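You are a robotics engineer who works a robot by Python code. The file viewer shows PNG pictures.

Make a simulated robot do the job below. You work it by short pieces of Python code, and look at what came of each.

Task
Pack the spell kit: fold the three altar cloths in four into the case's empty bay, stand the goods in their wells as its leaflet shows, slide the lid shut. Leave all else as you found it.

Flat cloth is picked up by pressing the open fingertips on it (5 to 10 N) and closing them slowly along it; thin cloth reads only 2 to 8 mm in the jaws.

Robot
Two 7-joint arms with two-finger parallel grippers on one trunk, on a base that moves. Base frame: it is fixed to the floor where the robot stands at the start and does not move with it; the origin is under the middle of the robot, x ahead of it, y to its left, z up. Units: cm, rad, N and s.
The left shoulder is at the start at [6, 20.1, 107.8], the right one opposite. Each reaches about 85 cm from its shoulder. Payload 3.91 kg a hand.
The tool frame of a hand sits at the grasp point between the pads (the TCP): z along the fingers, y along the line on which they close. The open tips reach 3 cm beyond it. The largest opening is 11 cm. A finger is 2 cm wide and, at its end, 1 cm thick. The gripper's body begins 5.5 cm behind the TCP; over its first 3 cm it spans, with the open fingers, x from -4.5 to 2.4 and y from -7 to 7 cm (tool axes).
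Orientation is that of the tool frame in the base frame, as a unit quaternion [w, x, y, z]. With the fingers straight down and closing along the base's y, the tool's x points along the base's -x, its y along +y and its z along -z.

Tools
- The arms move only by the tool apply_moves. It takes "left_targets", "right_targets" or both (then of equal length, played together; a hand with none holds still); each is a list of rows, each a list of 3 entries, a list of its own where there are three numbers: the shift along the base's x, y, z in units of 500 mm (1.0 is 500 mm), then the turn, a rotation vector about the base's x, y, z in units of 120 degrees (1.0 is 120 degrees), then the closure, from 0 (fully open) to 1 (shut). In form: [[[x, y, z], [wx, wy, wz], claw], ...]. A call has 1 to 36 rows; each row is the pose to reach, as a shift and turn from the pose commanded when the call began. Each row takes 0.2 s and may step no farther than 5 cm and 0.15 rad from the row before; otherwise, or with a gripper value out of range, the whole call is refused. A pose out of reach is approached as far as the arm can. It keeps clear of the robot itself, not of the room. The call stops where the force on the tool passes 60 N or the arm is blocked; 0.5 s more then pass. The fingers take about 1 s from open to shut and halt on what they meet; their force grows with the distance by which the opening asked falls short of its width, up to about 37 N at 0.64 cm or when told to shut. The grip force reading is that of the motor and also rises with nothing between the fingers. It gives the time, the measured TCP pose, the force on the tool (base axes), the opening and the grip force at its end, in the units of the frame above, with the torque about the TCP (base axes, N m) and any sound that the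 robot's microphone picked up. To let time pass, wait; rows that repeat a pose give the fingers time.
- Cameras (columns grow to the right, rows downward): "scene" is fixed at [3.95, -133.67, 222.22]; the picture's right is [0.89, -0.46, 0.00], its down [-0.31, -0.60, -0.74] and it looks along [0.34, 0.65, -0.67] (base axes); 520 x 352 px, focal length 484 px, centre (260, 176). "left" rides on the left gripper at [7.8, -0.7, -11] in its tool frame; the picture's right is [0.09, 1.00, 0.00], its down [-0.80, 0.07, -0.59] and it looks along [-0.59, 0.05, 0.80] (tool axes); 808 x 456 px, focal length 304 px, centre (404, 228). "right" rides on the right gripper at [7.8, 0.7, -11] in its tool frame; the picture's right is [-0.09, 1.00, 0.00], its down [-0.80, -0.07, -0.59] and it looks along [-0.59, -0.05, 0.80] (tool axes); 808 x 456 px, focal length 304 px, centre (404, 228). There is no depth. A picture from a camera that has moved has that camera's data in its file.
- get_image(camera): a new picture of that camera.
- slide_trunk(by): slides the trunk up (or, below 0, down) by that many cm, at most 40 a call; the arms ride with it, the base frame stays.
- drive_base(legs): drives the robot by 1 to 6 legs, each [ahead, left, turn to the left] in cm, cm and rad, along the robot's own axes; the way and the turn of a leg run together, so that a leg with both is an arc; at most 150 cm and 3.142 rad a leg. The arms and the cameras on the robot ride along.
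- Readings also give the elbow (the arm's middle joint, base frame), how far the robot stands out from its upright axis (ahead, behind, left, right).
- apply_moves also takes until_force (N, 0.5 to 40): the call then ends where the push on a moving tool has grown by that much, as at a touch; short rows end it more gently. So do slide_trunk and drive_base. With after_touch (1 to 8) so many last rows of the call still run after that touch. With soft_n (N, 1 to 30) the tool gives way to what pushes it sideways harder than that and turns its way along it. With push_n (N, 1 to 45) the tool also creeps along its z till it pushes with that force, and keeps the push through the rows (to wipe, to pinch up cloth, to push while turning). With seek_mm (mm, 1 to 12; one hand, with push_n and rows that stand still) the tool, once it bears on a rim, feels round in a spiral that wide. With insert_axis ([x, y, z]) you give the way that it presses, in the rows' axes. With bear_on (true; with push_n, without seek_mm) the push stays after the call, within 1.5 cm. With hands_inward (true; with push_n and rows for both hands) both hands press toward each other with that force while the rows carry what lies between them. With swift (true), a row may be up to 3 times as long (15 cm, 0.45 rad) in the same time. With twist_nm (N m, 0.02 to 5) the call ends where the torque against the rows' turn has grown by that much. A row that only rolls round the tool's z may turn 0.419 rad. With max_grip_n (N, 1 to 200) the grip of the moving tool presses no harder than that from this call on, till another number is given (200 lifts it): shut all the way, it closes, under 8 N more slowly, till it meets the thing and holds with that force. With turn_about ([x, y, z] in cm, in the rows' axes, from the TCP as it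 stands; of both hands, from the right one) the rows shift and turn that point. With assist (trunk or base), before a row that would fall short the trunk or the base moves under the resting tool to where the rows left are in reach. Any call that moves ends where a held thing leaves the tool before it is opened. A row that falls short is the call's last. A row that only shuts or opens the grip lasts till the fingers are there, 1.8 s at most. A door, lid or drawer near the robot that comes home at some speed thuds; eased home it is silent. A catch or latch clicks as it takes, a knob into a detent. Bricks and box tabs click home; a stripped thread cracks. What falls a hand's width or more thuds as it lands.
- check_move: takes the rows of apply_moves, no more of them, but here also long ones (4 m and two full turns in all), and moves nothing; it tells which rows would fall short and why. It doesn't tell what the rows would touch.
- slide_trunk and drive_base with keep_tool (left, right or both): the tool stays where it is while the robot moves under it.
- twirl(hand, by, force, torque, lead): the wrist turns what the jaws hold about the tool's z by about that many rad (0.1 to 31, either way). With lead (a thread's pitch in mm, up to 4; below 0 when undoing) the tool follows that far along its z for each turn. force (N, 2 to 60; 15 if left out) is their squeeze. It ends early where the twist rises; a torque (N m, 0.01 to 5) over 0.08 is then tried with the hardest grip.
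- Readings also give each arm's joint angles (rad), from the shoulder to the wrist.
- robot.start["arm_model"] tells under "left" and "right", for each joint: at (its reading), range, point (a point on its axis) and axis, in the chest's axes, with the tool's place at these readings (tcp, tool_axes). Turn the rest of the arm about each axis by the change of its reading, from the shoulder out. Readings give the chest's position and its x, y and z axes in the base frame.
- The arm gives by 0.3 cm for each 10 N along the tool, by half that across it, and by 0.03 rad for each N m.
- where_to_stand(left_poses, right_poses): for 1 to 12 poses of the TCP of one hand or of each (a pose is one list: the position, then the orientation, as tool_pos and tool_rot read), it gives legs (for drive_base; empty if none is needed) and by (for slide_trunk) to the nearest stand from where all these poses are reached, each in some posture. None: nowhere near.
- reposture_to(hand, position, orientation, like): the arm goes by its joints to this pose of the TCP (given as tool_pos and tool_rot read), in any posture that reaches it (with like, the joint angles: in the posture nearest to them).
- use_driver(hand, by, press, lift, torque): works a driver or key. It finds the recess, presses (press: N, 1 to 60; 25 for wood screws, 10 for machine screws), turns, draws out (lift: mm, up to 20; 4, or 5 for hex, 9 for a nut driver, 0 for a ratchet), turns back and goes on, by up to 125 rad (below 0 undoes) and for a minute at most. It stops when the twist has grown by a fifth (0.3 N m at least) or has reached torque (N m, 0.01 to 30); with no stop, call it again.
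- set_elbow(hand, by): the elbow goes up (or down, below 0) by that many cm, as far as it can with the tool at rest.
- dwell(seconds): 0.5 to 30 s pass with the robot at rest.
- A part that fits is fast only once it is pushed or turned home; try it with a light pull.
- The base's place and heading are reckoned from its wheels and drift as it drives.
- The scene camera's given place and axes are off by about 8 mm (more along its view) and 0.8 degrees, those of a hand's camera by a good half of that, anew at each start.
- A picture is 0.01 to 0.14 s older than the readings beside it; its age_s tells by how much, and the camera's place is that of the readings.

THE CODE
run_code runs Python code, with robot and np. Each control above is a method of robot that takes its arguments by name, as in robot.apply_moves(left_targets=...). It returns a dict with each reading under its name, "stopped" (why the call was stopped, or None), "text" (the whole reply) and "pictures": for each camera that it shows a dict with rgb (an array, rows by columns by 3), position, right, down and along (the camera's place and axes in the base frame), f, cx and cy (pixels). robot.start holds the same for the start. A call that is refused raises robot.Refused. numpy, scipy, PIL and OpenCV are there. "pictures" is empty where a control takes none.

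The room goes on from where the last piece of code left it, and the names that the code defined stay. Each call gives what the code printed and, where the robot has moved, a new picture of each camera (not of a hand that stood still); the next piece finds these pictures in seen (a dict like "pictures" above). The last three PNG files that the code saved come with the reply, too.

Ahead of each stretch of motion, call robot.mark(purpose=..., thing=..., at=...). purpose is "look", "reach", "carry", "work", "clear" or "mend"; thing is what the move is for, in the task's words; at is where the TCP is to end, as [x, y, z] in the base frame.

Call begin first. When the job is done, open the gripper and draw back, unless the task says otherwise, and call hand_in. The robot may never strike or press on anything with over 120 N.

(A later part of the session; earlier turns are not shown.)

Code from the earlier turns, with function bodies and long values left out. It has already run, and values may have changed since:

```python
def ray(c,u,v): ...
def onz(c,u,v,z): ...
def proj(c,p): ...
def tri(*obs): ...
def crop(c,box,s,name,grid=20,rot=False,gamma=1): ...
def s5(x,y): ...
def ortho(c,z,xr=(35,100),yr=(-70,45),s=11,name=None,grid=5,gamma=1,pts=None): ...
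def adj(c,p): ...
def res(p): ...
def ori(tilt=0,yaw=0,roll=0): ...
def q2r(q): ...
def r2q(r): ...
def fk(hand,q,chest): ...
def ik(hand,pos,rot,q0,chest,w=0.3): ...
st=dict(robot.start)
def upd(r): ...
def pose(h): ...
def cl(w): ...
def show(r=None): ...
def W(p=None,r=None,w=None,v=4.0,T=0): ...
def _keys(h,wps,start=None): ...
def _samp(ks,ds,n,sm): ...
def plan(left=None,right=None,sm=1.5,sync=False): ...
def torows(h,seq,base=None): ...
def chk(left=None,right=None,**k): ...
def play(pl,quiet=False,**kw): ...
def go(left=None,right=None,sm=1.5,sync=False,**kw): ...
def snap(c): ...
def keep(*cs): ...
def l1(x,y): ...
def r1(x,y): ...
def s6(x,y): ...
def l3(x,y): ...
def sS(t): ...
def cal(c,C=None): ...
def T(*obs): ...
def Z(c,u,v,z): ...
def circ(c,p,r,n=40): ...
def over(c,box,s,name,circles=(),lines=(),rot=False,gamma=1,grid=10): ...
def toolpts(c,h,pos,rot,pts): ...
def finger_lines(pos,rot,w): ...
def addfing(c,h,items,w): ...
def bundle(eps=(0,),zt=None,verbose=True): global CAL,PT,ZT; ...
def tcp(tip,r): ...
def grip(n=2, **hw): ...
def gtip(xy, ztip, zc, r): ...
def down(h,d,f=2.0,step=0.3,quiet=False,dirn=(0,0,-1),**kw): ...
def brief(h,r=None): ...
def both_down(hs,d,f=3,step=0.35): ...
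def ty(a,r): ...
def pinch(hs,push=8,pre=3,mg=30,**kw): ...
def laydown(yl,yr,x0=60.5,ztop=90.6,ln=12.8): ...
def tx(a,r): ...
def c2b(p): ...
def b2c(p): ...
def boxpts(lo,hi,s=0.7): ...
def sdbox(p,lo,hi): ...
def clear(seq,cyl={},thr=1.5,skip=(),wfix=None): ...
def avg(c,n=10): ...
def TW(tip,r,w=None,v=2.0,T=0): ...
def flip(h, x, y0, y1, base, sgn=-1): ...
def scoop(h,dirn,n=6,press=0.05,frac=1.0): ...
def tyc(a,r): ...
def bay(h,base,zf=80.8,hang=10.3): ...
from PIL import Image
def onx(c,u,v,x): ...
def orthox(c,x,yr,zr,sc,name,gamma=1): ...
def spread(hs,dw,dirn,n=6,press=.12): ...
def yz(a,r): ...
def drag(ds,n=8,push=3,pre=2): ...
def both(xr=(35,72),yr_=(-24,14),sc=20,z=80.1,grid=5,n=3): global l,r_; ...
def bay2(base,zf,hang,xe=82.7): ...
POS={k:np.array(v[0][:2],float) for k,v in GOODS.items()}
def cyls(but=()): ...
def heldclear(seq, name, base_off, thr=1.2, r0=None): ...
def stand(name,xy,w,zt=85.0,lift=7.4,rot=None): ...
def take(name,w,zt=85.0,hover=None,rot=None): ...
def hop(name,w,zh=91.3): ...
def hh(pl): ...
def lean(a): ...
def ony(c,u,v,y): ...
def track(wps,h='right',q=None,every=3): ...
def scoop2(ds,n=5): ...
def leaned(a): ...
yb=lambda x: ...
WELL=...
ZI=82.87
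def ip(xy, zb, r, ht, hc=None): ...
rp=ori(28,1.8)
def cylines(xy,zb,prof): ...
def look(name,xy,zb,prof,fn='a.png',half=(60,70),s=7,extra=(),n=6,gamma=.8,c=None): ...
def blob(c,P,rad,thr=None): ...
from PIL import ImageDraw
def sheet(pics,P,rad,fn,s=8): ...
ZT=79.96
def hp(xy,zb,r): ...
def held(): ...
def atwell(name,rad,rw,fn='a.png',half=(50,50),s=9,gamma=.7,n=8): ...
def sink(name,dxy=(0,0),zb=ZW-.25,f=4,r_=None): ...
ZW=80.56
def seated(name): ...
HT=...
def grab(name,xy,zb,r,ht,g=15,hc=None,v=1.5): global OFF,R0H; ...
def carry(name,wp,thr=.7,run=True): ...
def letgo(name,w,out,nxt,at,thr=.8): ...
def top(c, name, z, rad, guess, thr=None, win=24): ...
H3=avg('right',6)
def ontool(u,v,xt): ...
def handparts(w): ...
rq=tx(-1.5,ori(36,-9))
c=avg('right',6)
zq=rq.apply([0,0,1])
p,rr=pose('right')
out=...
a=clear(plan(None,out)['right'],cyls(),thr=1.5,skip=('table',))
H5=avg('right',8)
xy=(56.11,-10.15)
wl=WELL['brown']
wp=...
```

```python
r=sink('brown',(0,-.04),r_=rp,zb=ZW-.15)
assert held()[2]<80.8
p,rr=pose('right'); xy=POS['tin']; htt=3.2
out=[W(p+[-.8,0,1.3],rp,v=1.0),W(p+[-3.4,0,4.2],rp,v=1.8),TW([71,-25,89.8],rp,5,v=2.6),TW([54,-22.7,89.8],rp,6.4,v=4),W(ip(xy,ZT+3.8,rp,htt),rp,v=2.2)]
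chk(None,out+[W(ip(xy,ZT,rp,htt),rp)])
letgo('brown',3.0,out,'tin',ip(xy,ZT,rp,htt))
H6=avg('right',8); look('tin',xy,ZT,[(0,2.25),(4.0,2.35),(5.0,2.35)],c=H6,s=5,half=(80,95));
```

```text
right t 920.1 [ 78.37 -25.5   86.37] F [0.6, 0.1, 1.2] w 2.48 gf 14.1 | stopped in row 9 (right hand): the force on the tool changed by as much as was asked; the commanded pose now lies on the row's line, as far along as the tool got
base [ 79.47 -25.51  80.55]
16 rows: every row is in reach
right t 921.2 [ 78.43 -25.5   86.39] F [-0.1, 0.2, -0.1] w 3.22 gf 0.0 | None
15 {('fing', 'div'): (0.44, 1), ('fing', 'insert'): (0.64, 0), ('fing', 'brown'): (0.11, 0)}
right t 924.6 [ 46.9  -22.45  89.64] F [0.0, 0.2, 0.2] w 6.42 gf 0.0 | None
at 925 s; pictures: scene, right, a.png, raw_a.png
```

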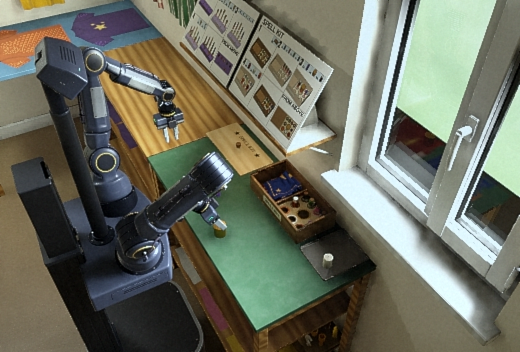

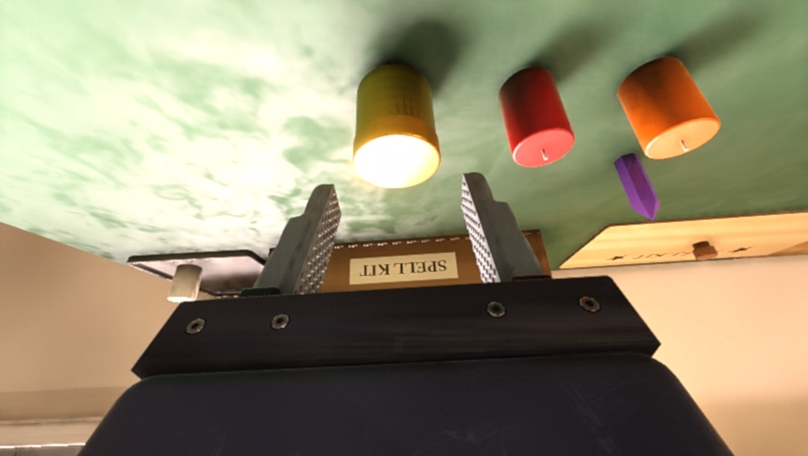

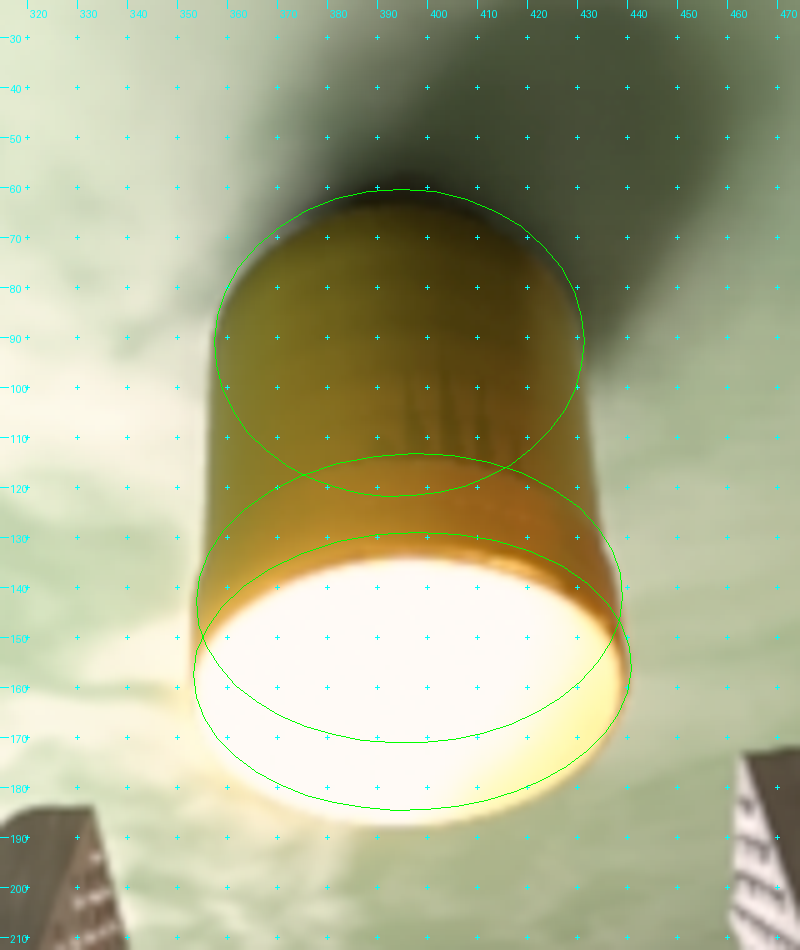

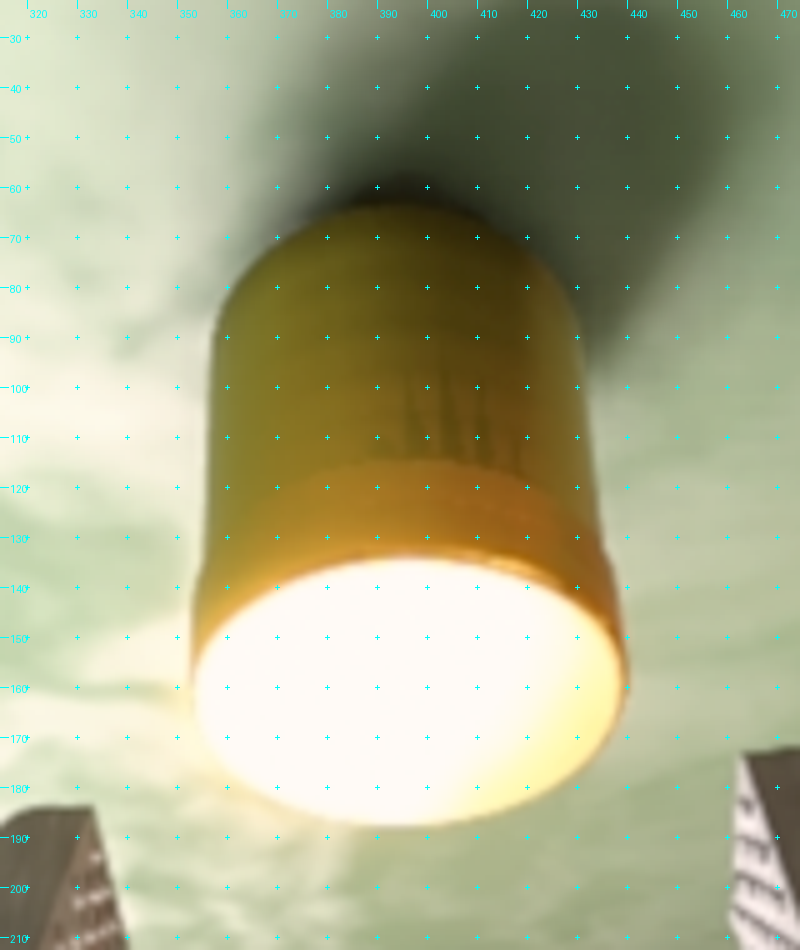

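```python
xy=(48.12,-22.48); grab('tin',xy,ZT,rp,3.3,hc=4.5); wl=WELL['tin']; HT['tin']=5.15
wp=[W(hp((48.6,-22.9),ZT+3.0,rp),rp,v=1.6),W(hp((57,-26),88.0,rp),rp,v=2.8),W(hp((66,-29.5),88.7,rp),rp,v=3),W(hp((75,-31.2),88.6,rp),rp,v=2.8),W(hp((78.6,-31.3),85.6,rp),rp,v=1.8),W(hp(wl,84,rp),rp,v=1.2),W(hp(wl,83.3,rp),rp,v=.6)]
carry('tin',wp,thr=.6); W6=atwell('tin',2.22,2.85,s=5.5,half=(75,75))
```

```text
right t 925.8 [ 47.38 -22.55  85.88] F [0.3, 0.1, 0.3] w 6.42 gf 0.1 | None
right t 927.3 [ 47.37 -22.52  85.91] F [0.6, 0.6, 1.7] w 4.68 gf 14.4 | None
off [2.15 0.01 5.6 ]
19 {('fing', 'brown'): (1.05, 17)} {'front': (1.38, 11), 'pink': (1.77, 17), 'green': (1.9, 17)}
right t 931.5 [ 78.96 -31.21  89.2 ] F [-0.1, 0.2, -0.8] w 4.68 gf 13.8 | None
base [ 79.7  -31.22  83.25] well [ 79.73 -31.2   82.87]
at 932 s; pictures: scene, right, a.png, raw_a.png
```

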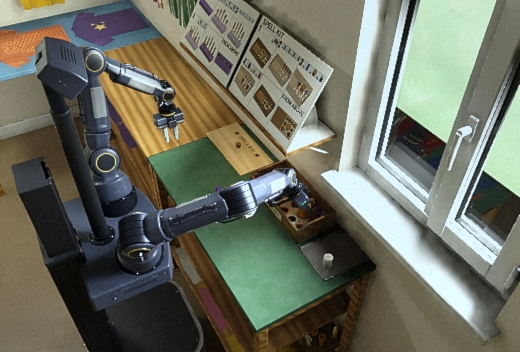

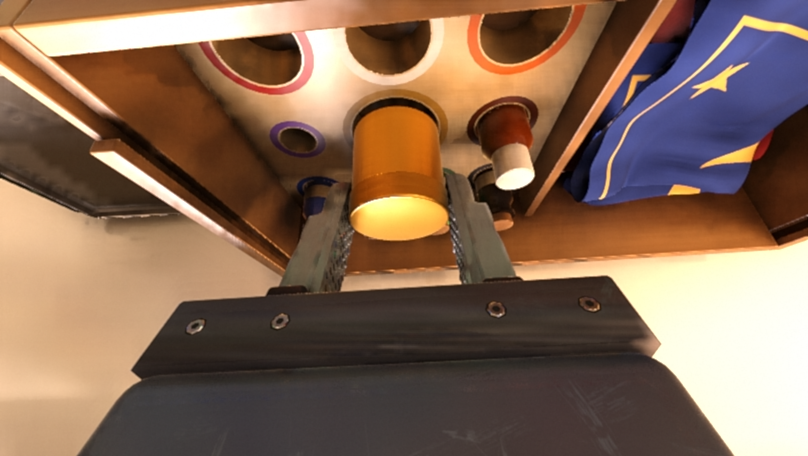

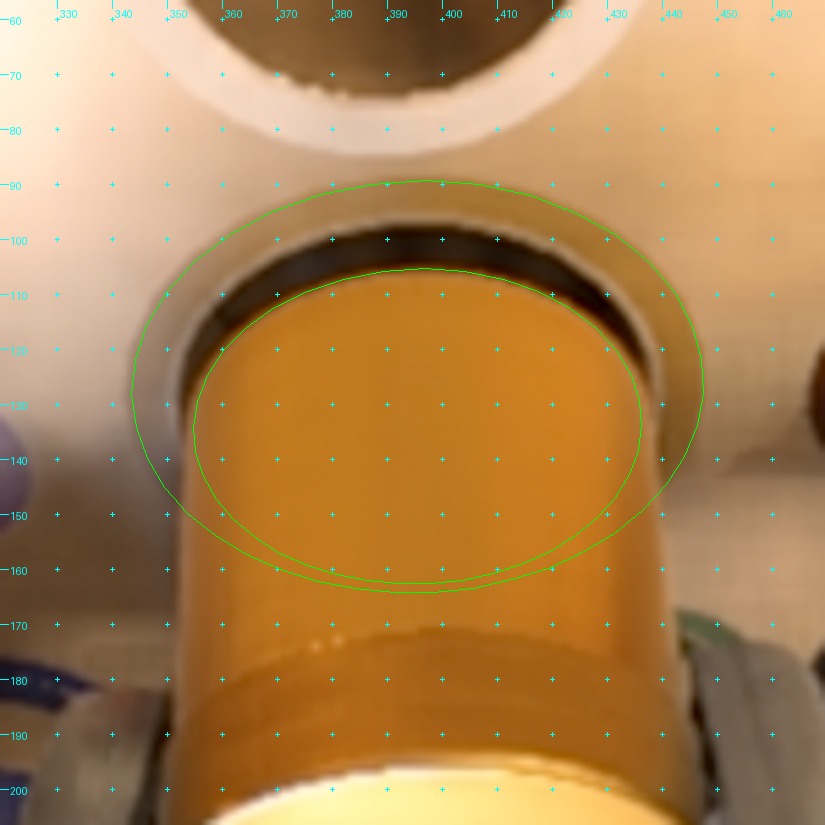

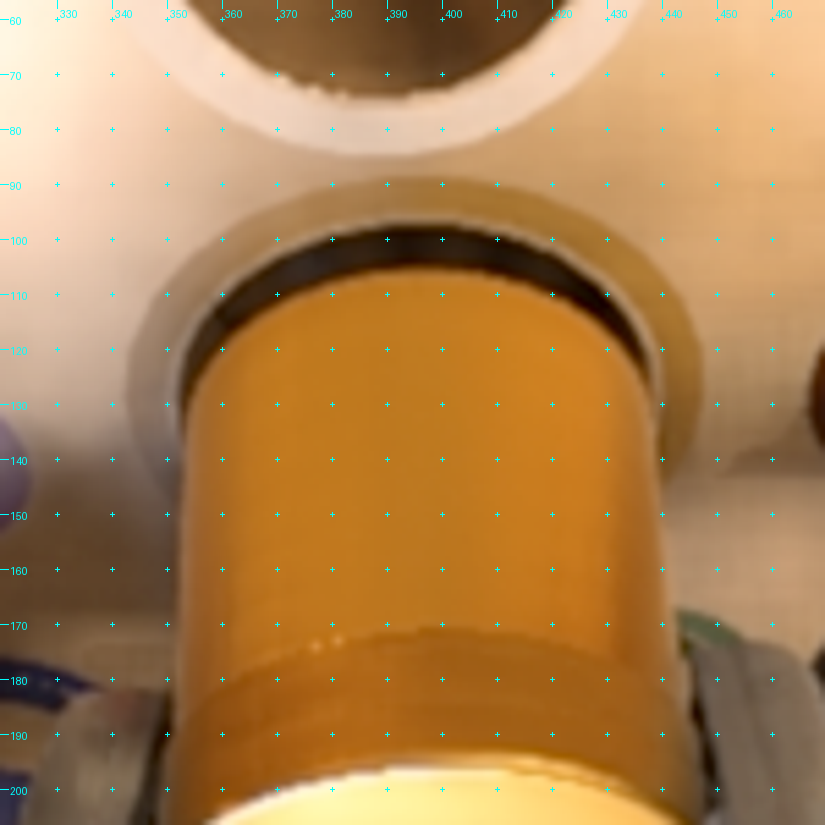

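```python
r=sink('tin',(0,-.03),r_=rp,zb=ZW-.15)
assert held()[2]<80.8
p,rr=pose('right'); xy=POS['crystal']; rc=ori(26,0)
out=[W(p+[-.6,0,1.4],rp,v=1.0),W(p+[-3.4,0,4.3],rp,v=1.8),TW([71,-26,89.9],rp,4,v=2.8),TW([59,-8,89.6],rc,3.4,v=4),W(ip(xy,ZT+3.9,rc,3.1),rc,v=2.2)]
chk(None,out+[W(ip(xy,ZT,rc,3.1),rc)])
letgo('tin',5.15,out,'crystal',ip(xy,ZT,rc,3.1))
H7=avg('right',8); look('crystal',xy,ZT,[(0,.87),(4.2,.87),(5.4,.05)],c=H7,s=7,half=(50,65),gamma=.7);
```

```text
right t 932.9 [ 78.99 -31.22  88.75] F [-0.1, 0.1, -1.0] w 4.68 gf 14.2 | stopped in row 4 (right hand): the force on the tool changed by as much as was asked; the commanded pose now lies on the row's line, as far along as the tool got
base [ 79.72 -31.23  82.8 ]
Traceback (most recent call last):
  File "code286", line 2, in <module>
    assert held()[2]<80.8
           ^^^^^^^^^^^^^^
AssertionError
at 933 s; pictures: scene, right
```

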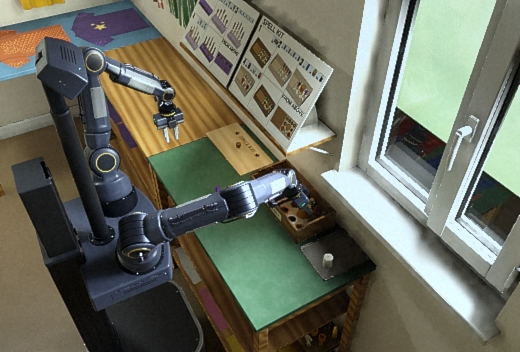

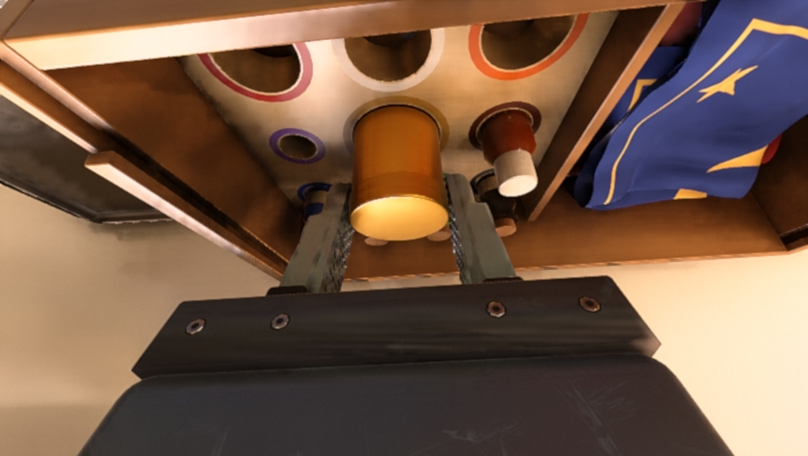

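```python
W6b=atwell('tin',2.22,2.85,s=9,half=(60,55),n=14); print(st['right_force'],st['right_ft_torque'])
```

```text
base [ 79.72 -31.23  82.8 ] well [ 79.73 -31.2   82.87]
[-0.1, 0.1, -1.0] [-0.02, -0.02, -0.01]
at 933 s; pictures: a.png, raw_a.png
```

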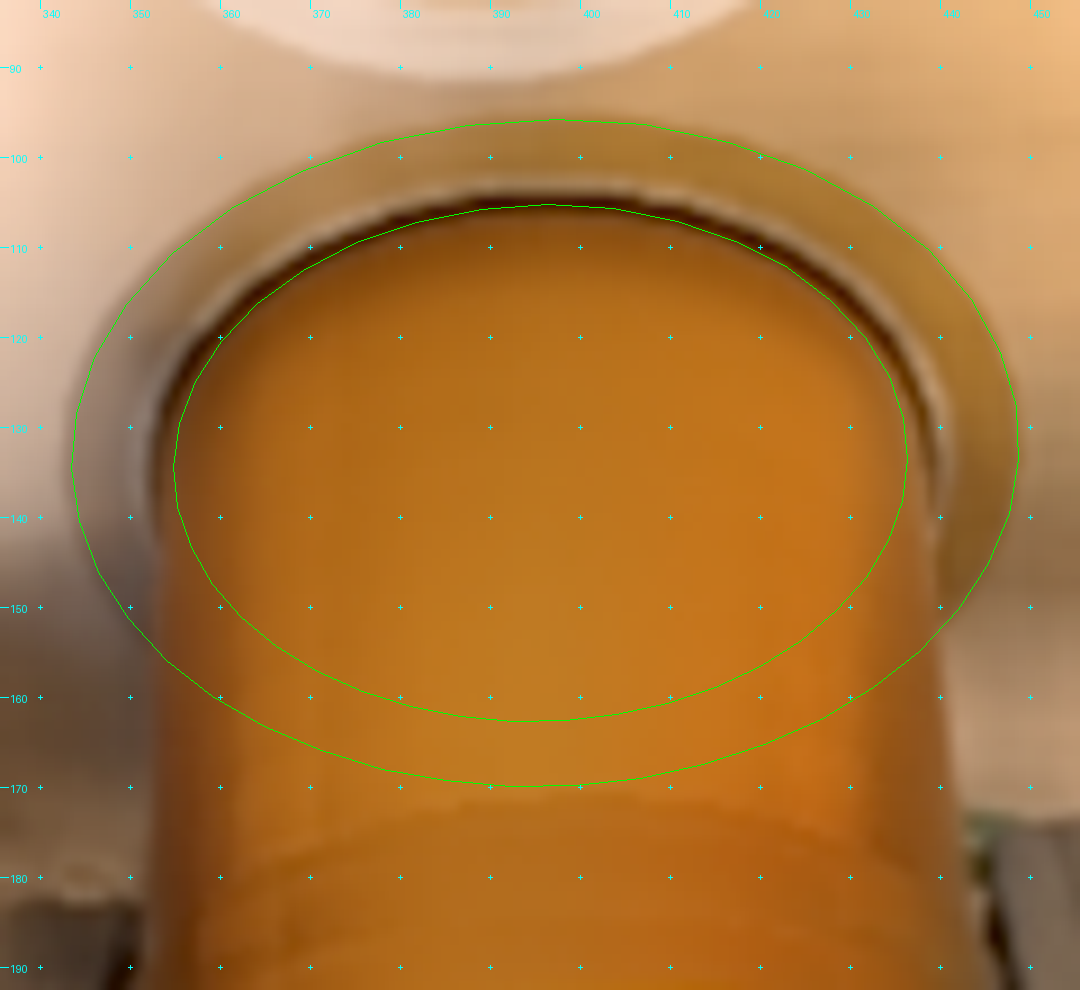

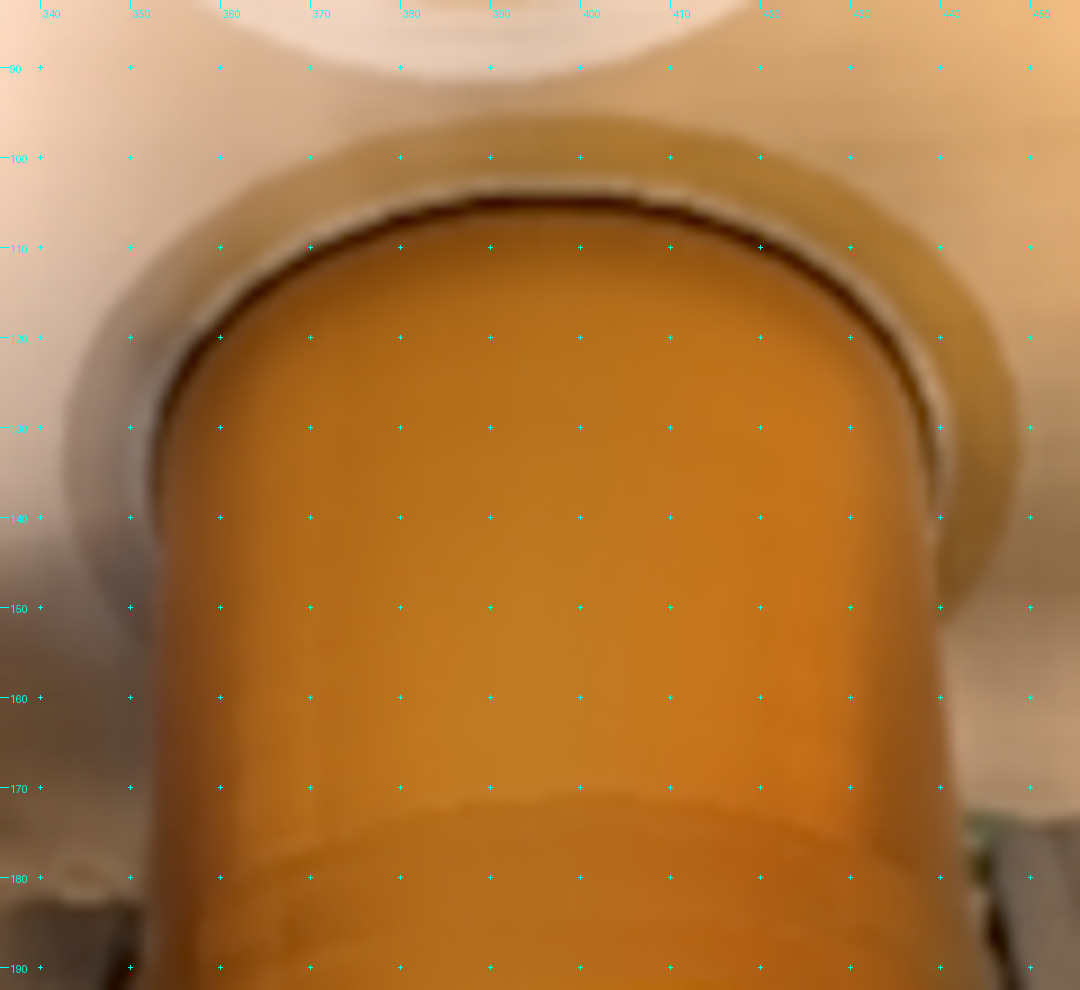

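```python
r=sink('tin',(-.1,-.03),r_=rp,zb=ZW-.15,f=6)
c=avg('right',6); crop(c,(310,90,490,260),5,'a.png',grid=10,gamma=.8)
```

```text
right t 934.7 [ 78.92 -31.19  86.5 ] F [-0.7, 0.3, 1.5] w 4.68 gf 14.0 | None
base [ 79.66 -31.2   80.55]
at 935 s; pictures: scene, right, a.png
```

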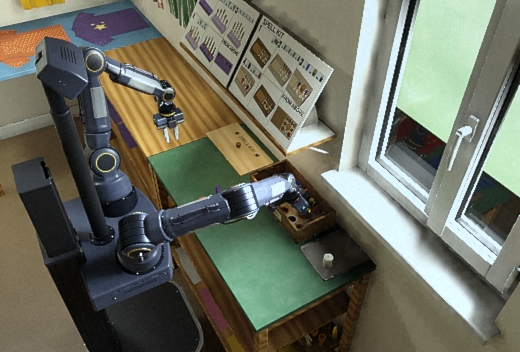

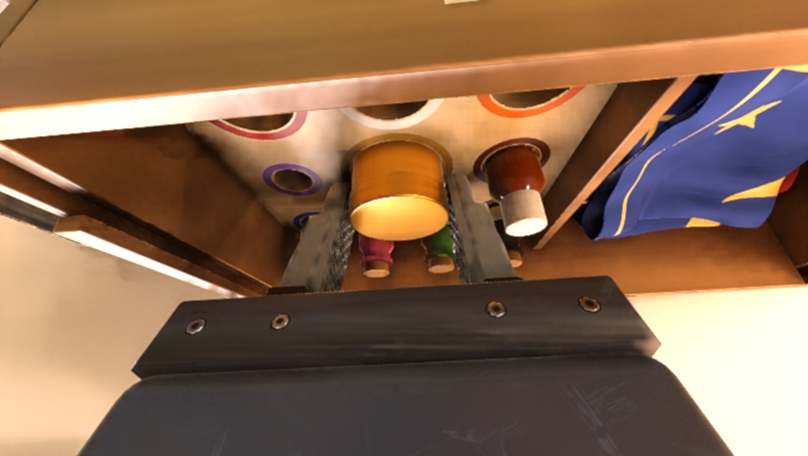

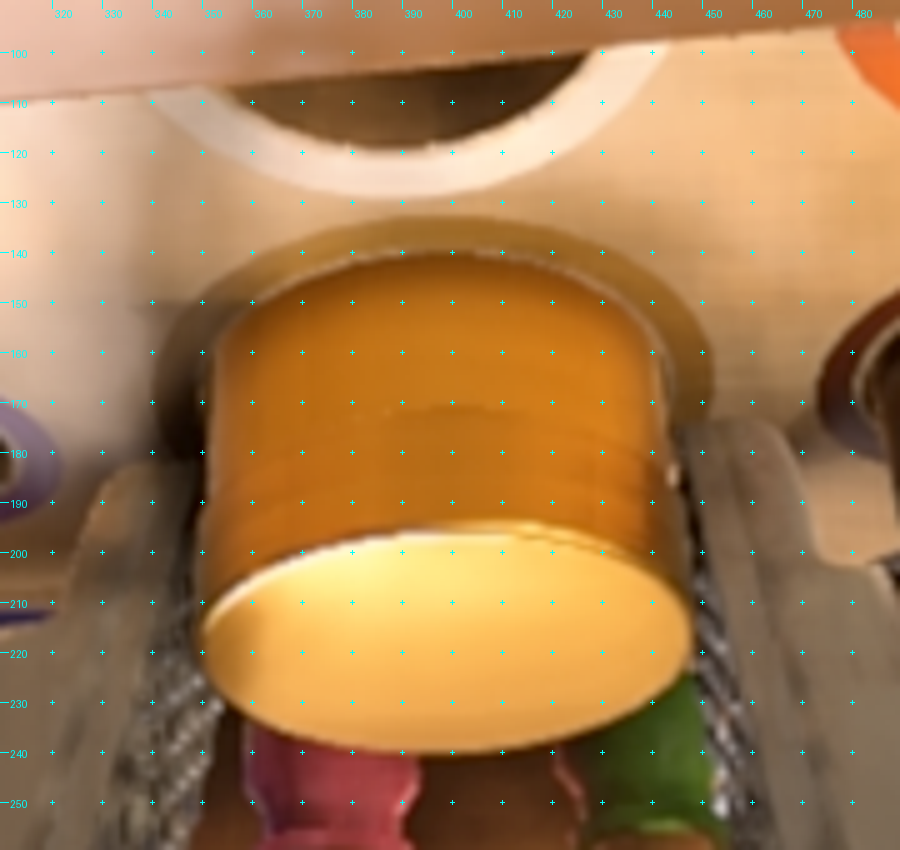

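```python
p,rr=pose('right'); xy=POS['crystal']; rc=ori(26,0)
out=[W(p+[-.6,0,1.4],rp,v=1.0),W(p+[-3.4,0,4.3],rp,v=1.8),TW([71,-26,89.9],rp,4,v=2.8),TW([59,-8,89.6],rc,3.4,v=4),W(ip(xy,ZT+3.9,rc,3.1),rc,v=2.2)]
chk(None,out+[W(ip(xy,ZT,rc,3.1),rc)])
letgo('tin',5.15,out,'crystal',ip(xy,ZT,rc,3.1))
H7=avg('right',8); look('crystal',xy,ZT,[(0,.87),(4.2,.87),(5.4,.05)],c=H7,s=7,half=(50,65),gamma=.7);
```

```text
18 rows: every row is in reach
right t 936.5 [ 78.99 -31.21  86.37] F [-0.3, 0.0, 0.0] w 5.12 gf 0.1 | None
17 {('fing', 'insert'): (0.65, 0), ('fing', 'brown'): (0.42, 0), ('fing', 'tin'): (0.03, 1), ('fing', 'crystal'): (1.48, 16)}
right t 940.3 [54.99 -3.45 89.7 ] F [-0.1, 0.0, 0.1] w 3.53 gf 0.0 | None
at 940 s; pictures: scene, right, a.png, raw_a.png
```

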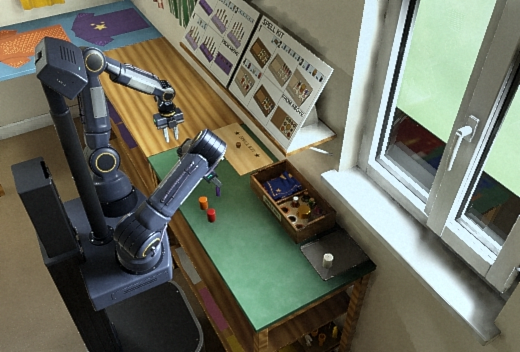

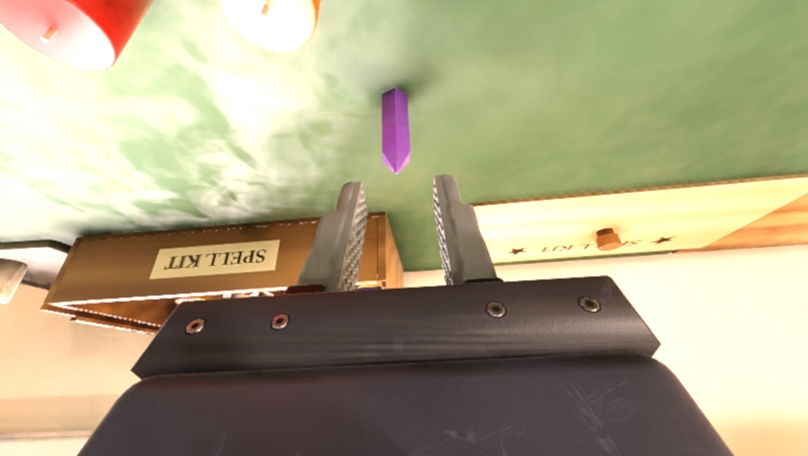

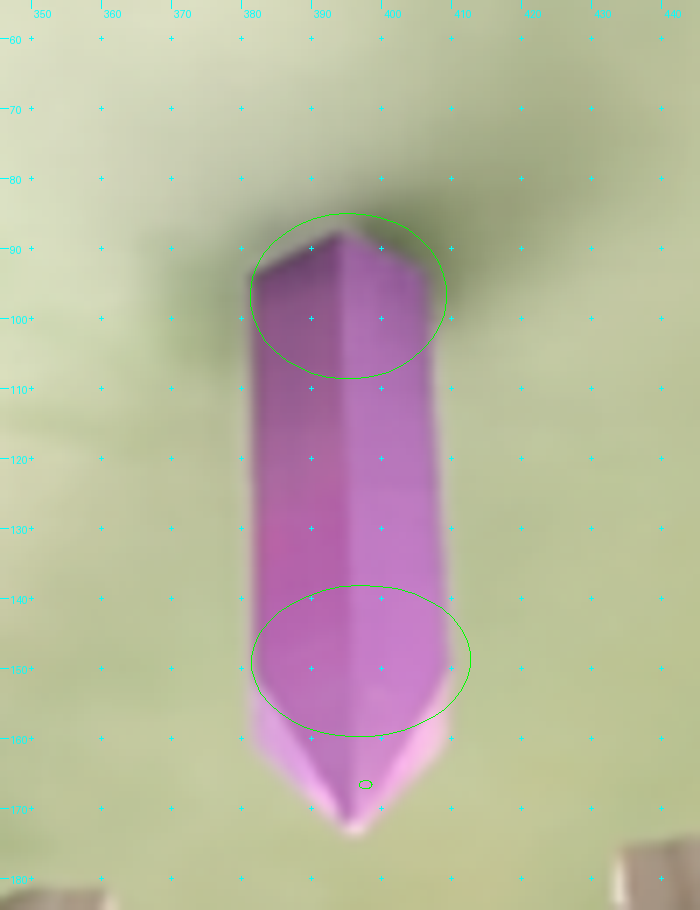

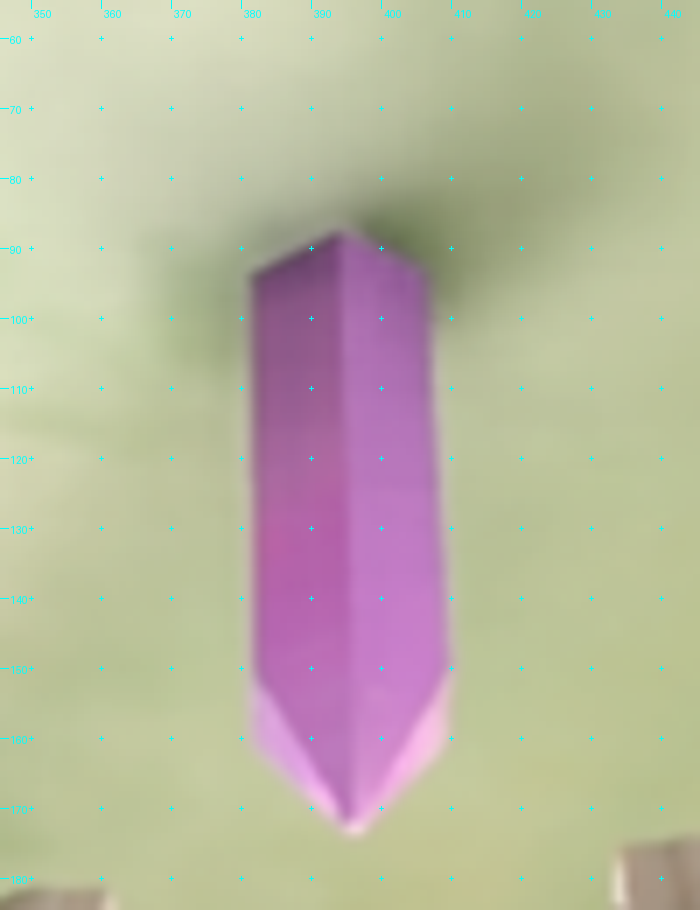

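```python
xy=(56.19,-3.56); HT['crystal']=5.8; grab('crystal',xy,ZT,rc,3.25,hc=3.95); wl=WELL['crystal']; rq=ori(26,-4)
wp=[W(hp(xy,ZT+3.5,rc),rc,v=1.6),W(hp((59.5,-11),88.0,rc),rc,v=2.8),W(hp((66.5,-26),88.7,rc),rc,v=3.6),W(hp((73.5,-34.5),88.6,rq),rq,v=2.8),W(hp((77.5,-36),85.6,rq),rq,v=1.8),W(hp((79.4,-36.5),83.9,rq),rq,v=1.2),W(hp(wl,83.3,rq),rq,v=.6)]
carry('crystal',wp,thr=.55); W7=atwell('crystal',.87,1.48,s=9,half=(45,45))
```

```text
right t 941.7 [55.24 -3.49 85.92] F [0.1, -0.2, 0.1] w 3.53 gf 0.0 | None
right t 943.2 [55.27 -3.5  85.91] F [-0.1, -0.1, 1.7] w 1.71 gf 13.7 | None
off [ 1.77 -0.05  5.76]
22 {('fing', 'rightw'): (0.7, 21), ('fing', 'tin'): (1.13, 21)} {'front': (1.37, 13), 'tin': (1.88, 18), 'rightw': (1.85, 21)}
right t 947.9 [ 78.96 -36.66  89.19] F [0.1, 0.0, -0.3] w 1.71 gf 14.3 | None
base [ 79.92 -36.77  83.25] well [ 79.89 -36.68  82.87]
at 948 s; pictures: scene, right, a.png, raw_a.png
```

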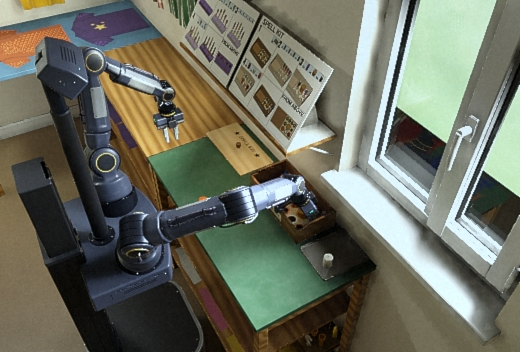

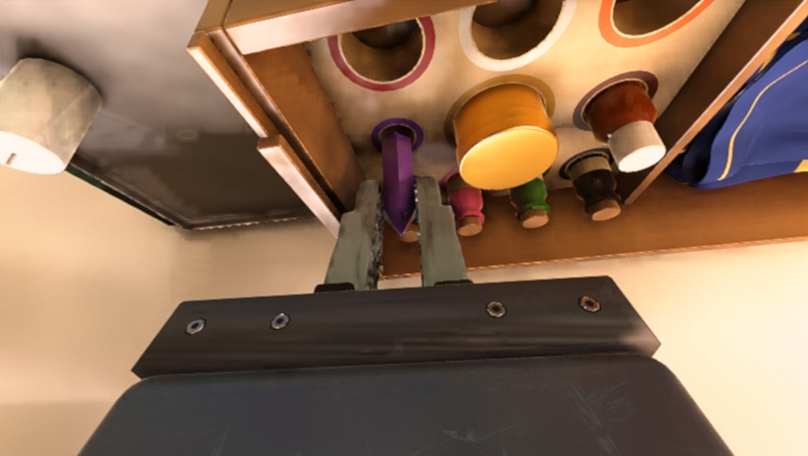

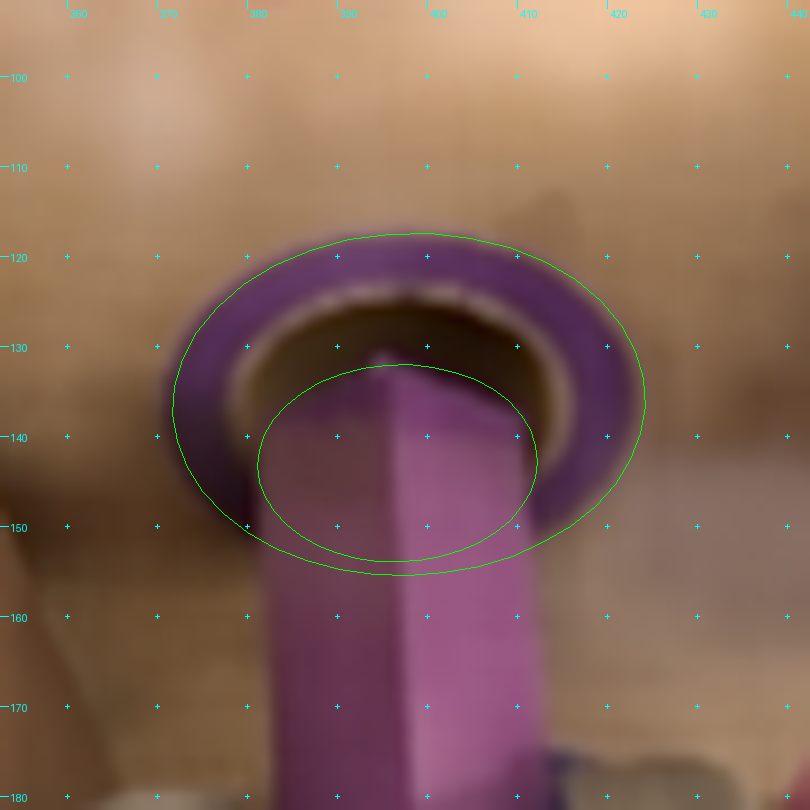

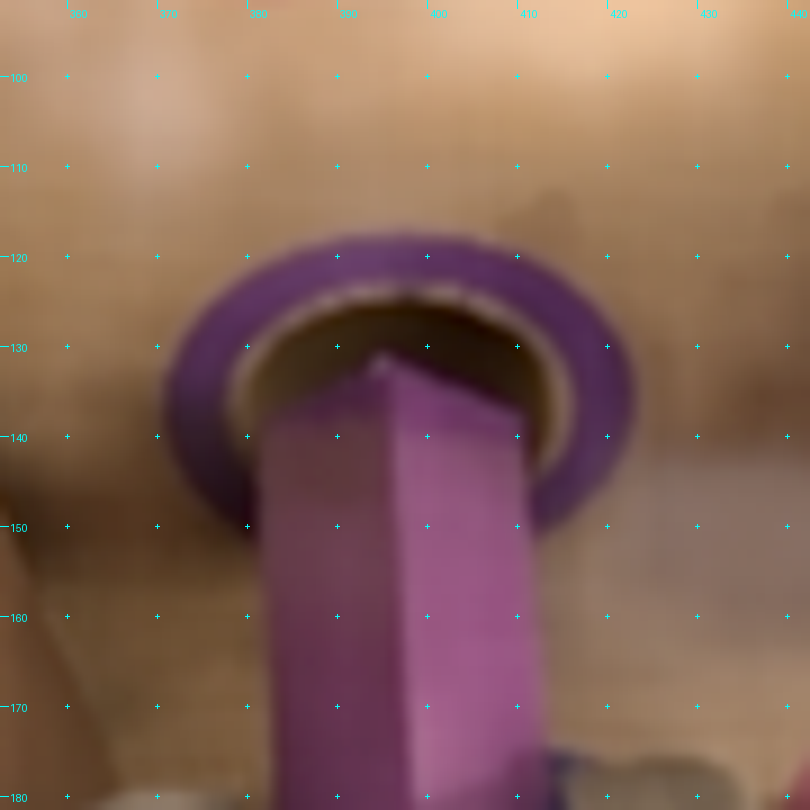

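```python
r=sink('crystal',(.02,-.04),r_=rq,zb=ZW-.15,f=4)
c=avg('right',6); crop(c,(310,110,490,270),5,'a.png',grid=10,gamma=.7)
for nm,pic in (('b',W6),('c',W7)):
    out=ortho(cal(pic),ZI,(70,80),(-41,-22),54,grid=0,gamma=.9); im=Image.fromarray(out); d=ImageDraw.Draw(im)
    for k in('orange','white','red'):
        x,y=WELL[k]; u=(-22-y)*54; v=(80-x)*54
        for R_ in(2.13,): d.ellipse([u-R_*54,v-R_*54,u+R_*54,v+R_*54],outline=(0,255,0))
    im.save(nm+'.png')
print(b2c(np.array([np.r_[WELL[k],83] for k in('orange','white','red')])).round(2))
```

```text
right t 950.5 [ 78.96 -36.62  86.51] F [0.0, -0.2, 0.3] w 1.71 gf 13.3 | stopped in row 9 (right hand): the force on the tool changed by as much as was asked; the commanded pose now lies on the row's line, as far along as the tool got
base [ 79.86 -36.71  80.56]
[[  3.98  -2.75  83.  ]
 [  3.97  -8.05  83.  ]
 [  3.97 -13.35  83.  ]]
at 951 s; pictures: scene, right, a.png, b.png, c.png
```

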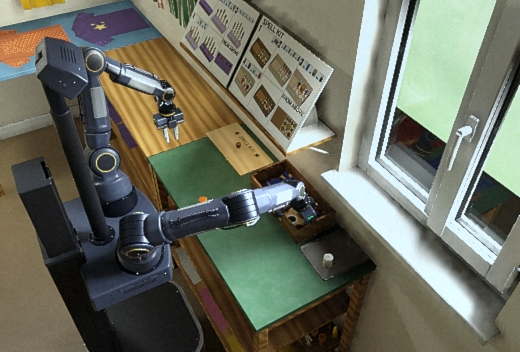

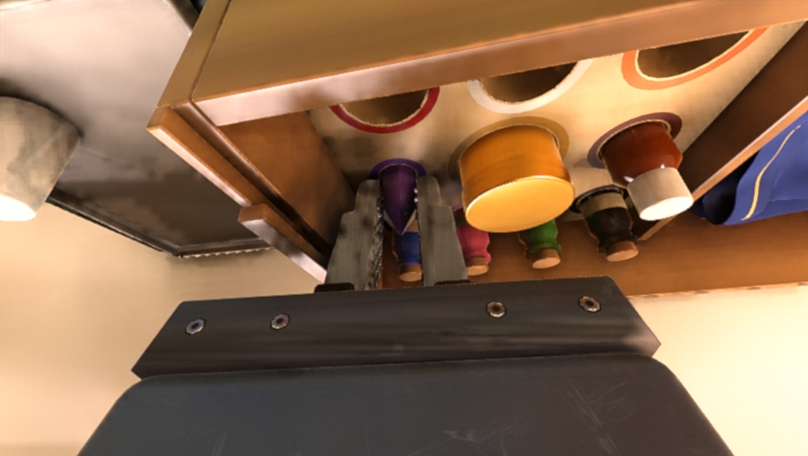

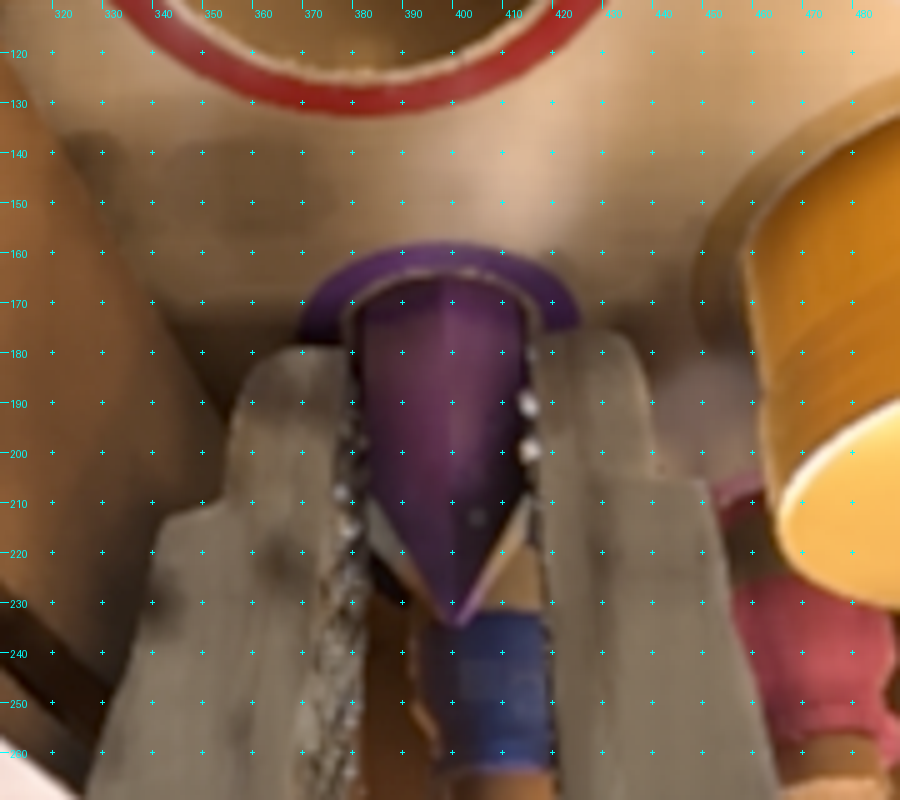

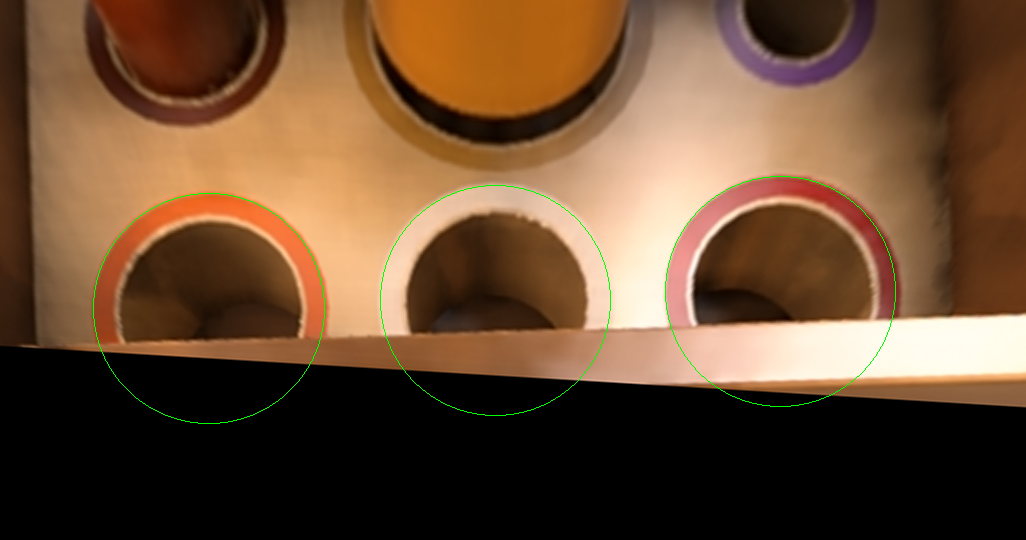

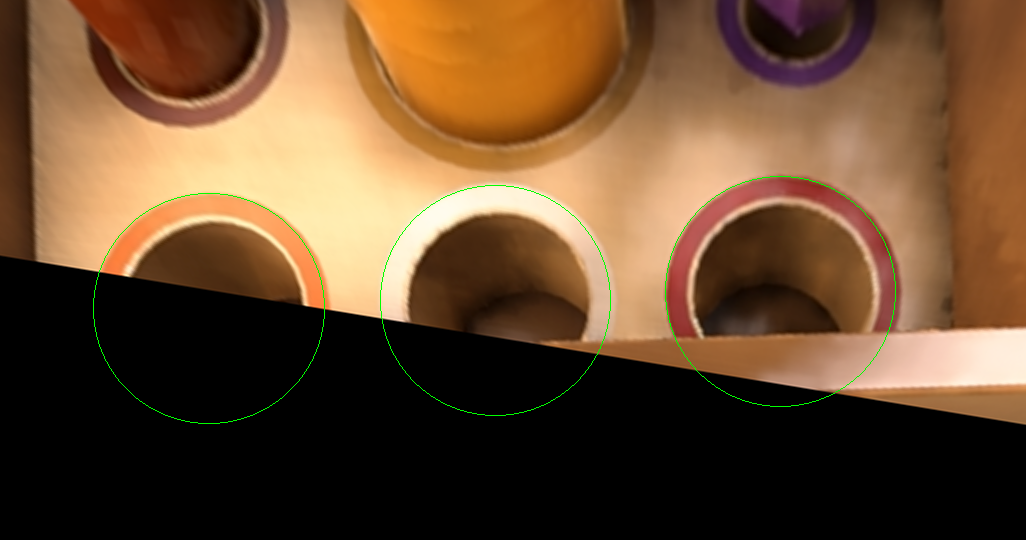

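```python
WELL.update({'orange':(74.26,-25.9),'white':(74.42,-31.2),'red':(74.58,-36.51)})
p,rr=pose('right'); xy=POS['orange']; rk=ori(24,1.8); hk=3.4; zq=rq.apply([0,0,1])
out=[W(p-1.4*zq+[0,.03,0],rq,v=.9),W(p-4.4*zq+[0,.25,0],rq,v=1.7),TW([71,-31,90],ori(27,0),4,v=2.6),TW([54,-12,89.8],rk,4.8,v=4.2),W(ip(xy,ZT+3.6,rk,hk),rk,v=2.4)]
chk(None,out+[W(ip(xy,ZT,rk,hk),rk)])
letgo('crystal',2.1,out,'orange',ip(xy,ZT,rk,hk))
H8=avg('right',8); look('orange',xy,ZT,[(0,1.55),(4.7,1.55)],c=H8,s=6,half=(60,75),gamma=1);
```

```text
19 rows: every row is in reach
right t 951.3 [ 78.92 -36.67  86.51] F [-0.2, -0.1, 0.1] w 2.11 gf 0.1 | None
18 {('fing', 'rightw'): (0.18, 0), ('fing', 'insert'): (0.75, 0), ('fing', 'tin'): (0.87, 2), ('fing', 'crystal'): (0.02, 2), ('fing', 'orange'): (1.44, 17)}
right t 955.5 [47.18 -6.95 89.69] F [0.0, -0.1, 0.1] w 4.8 gf 0.2 | None
at 955 s; pictures: scene, right, a.png, raw_a.png
```

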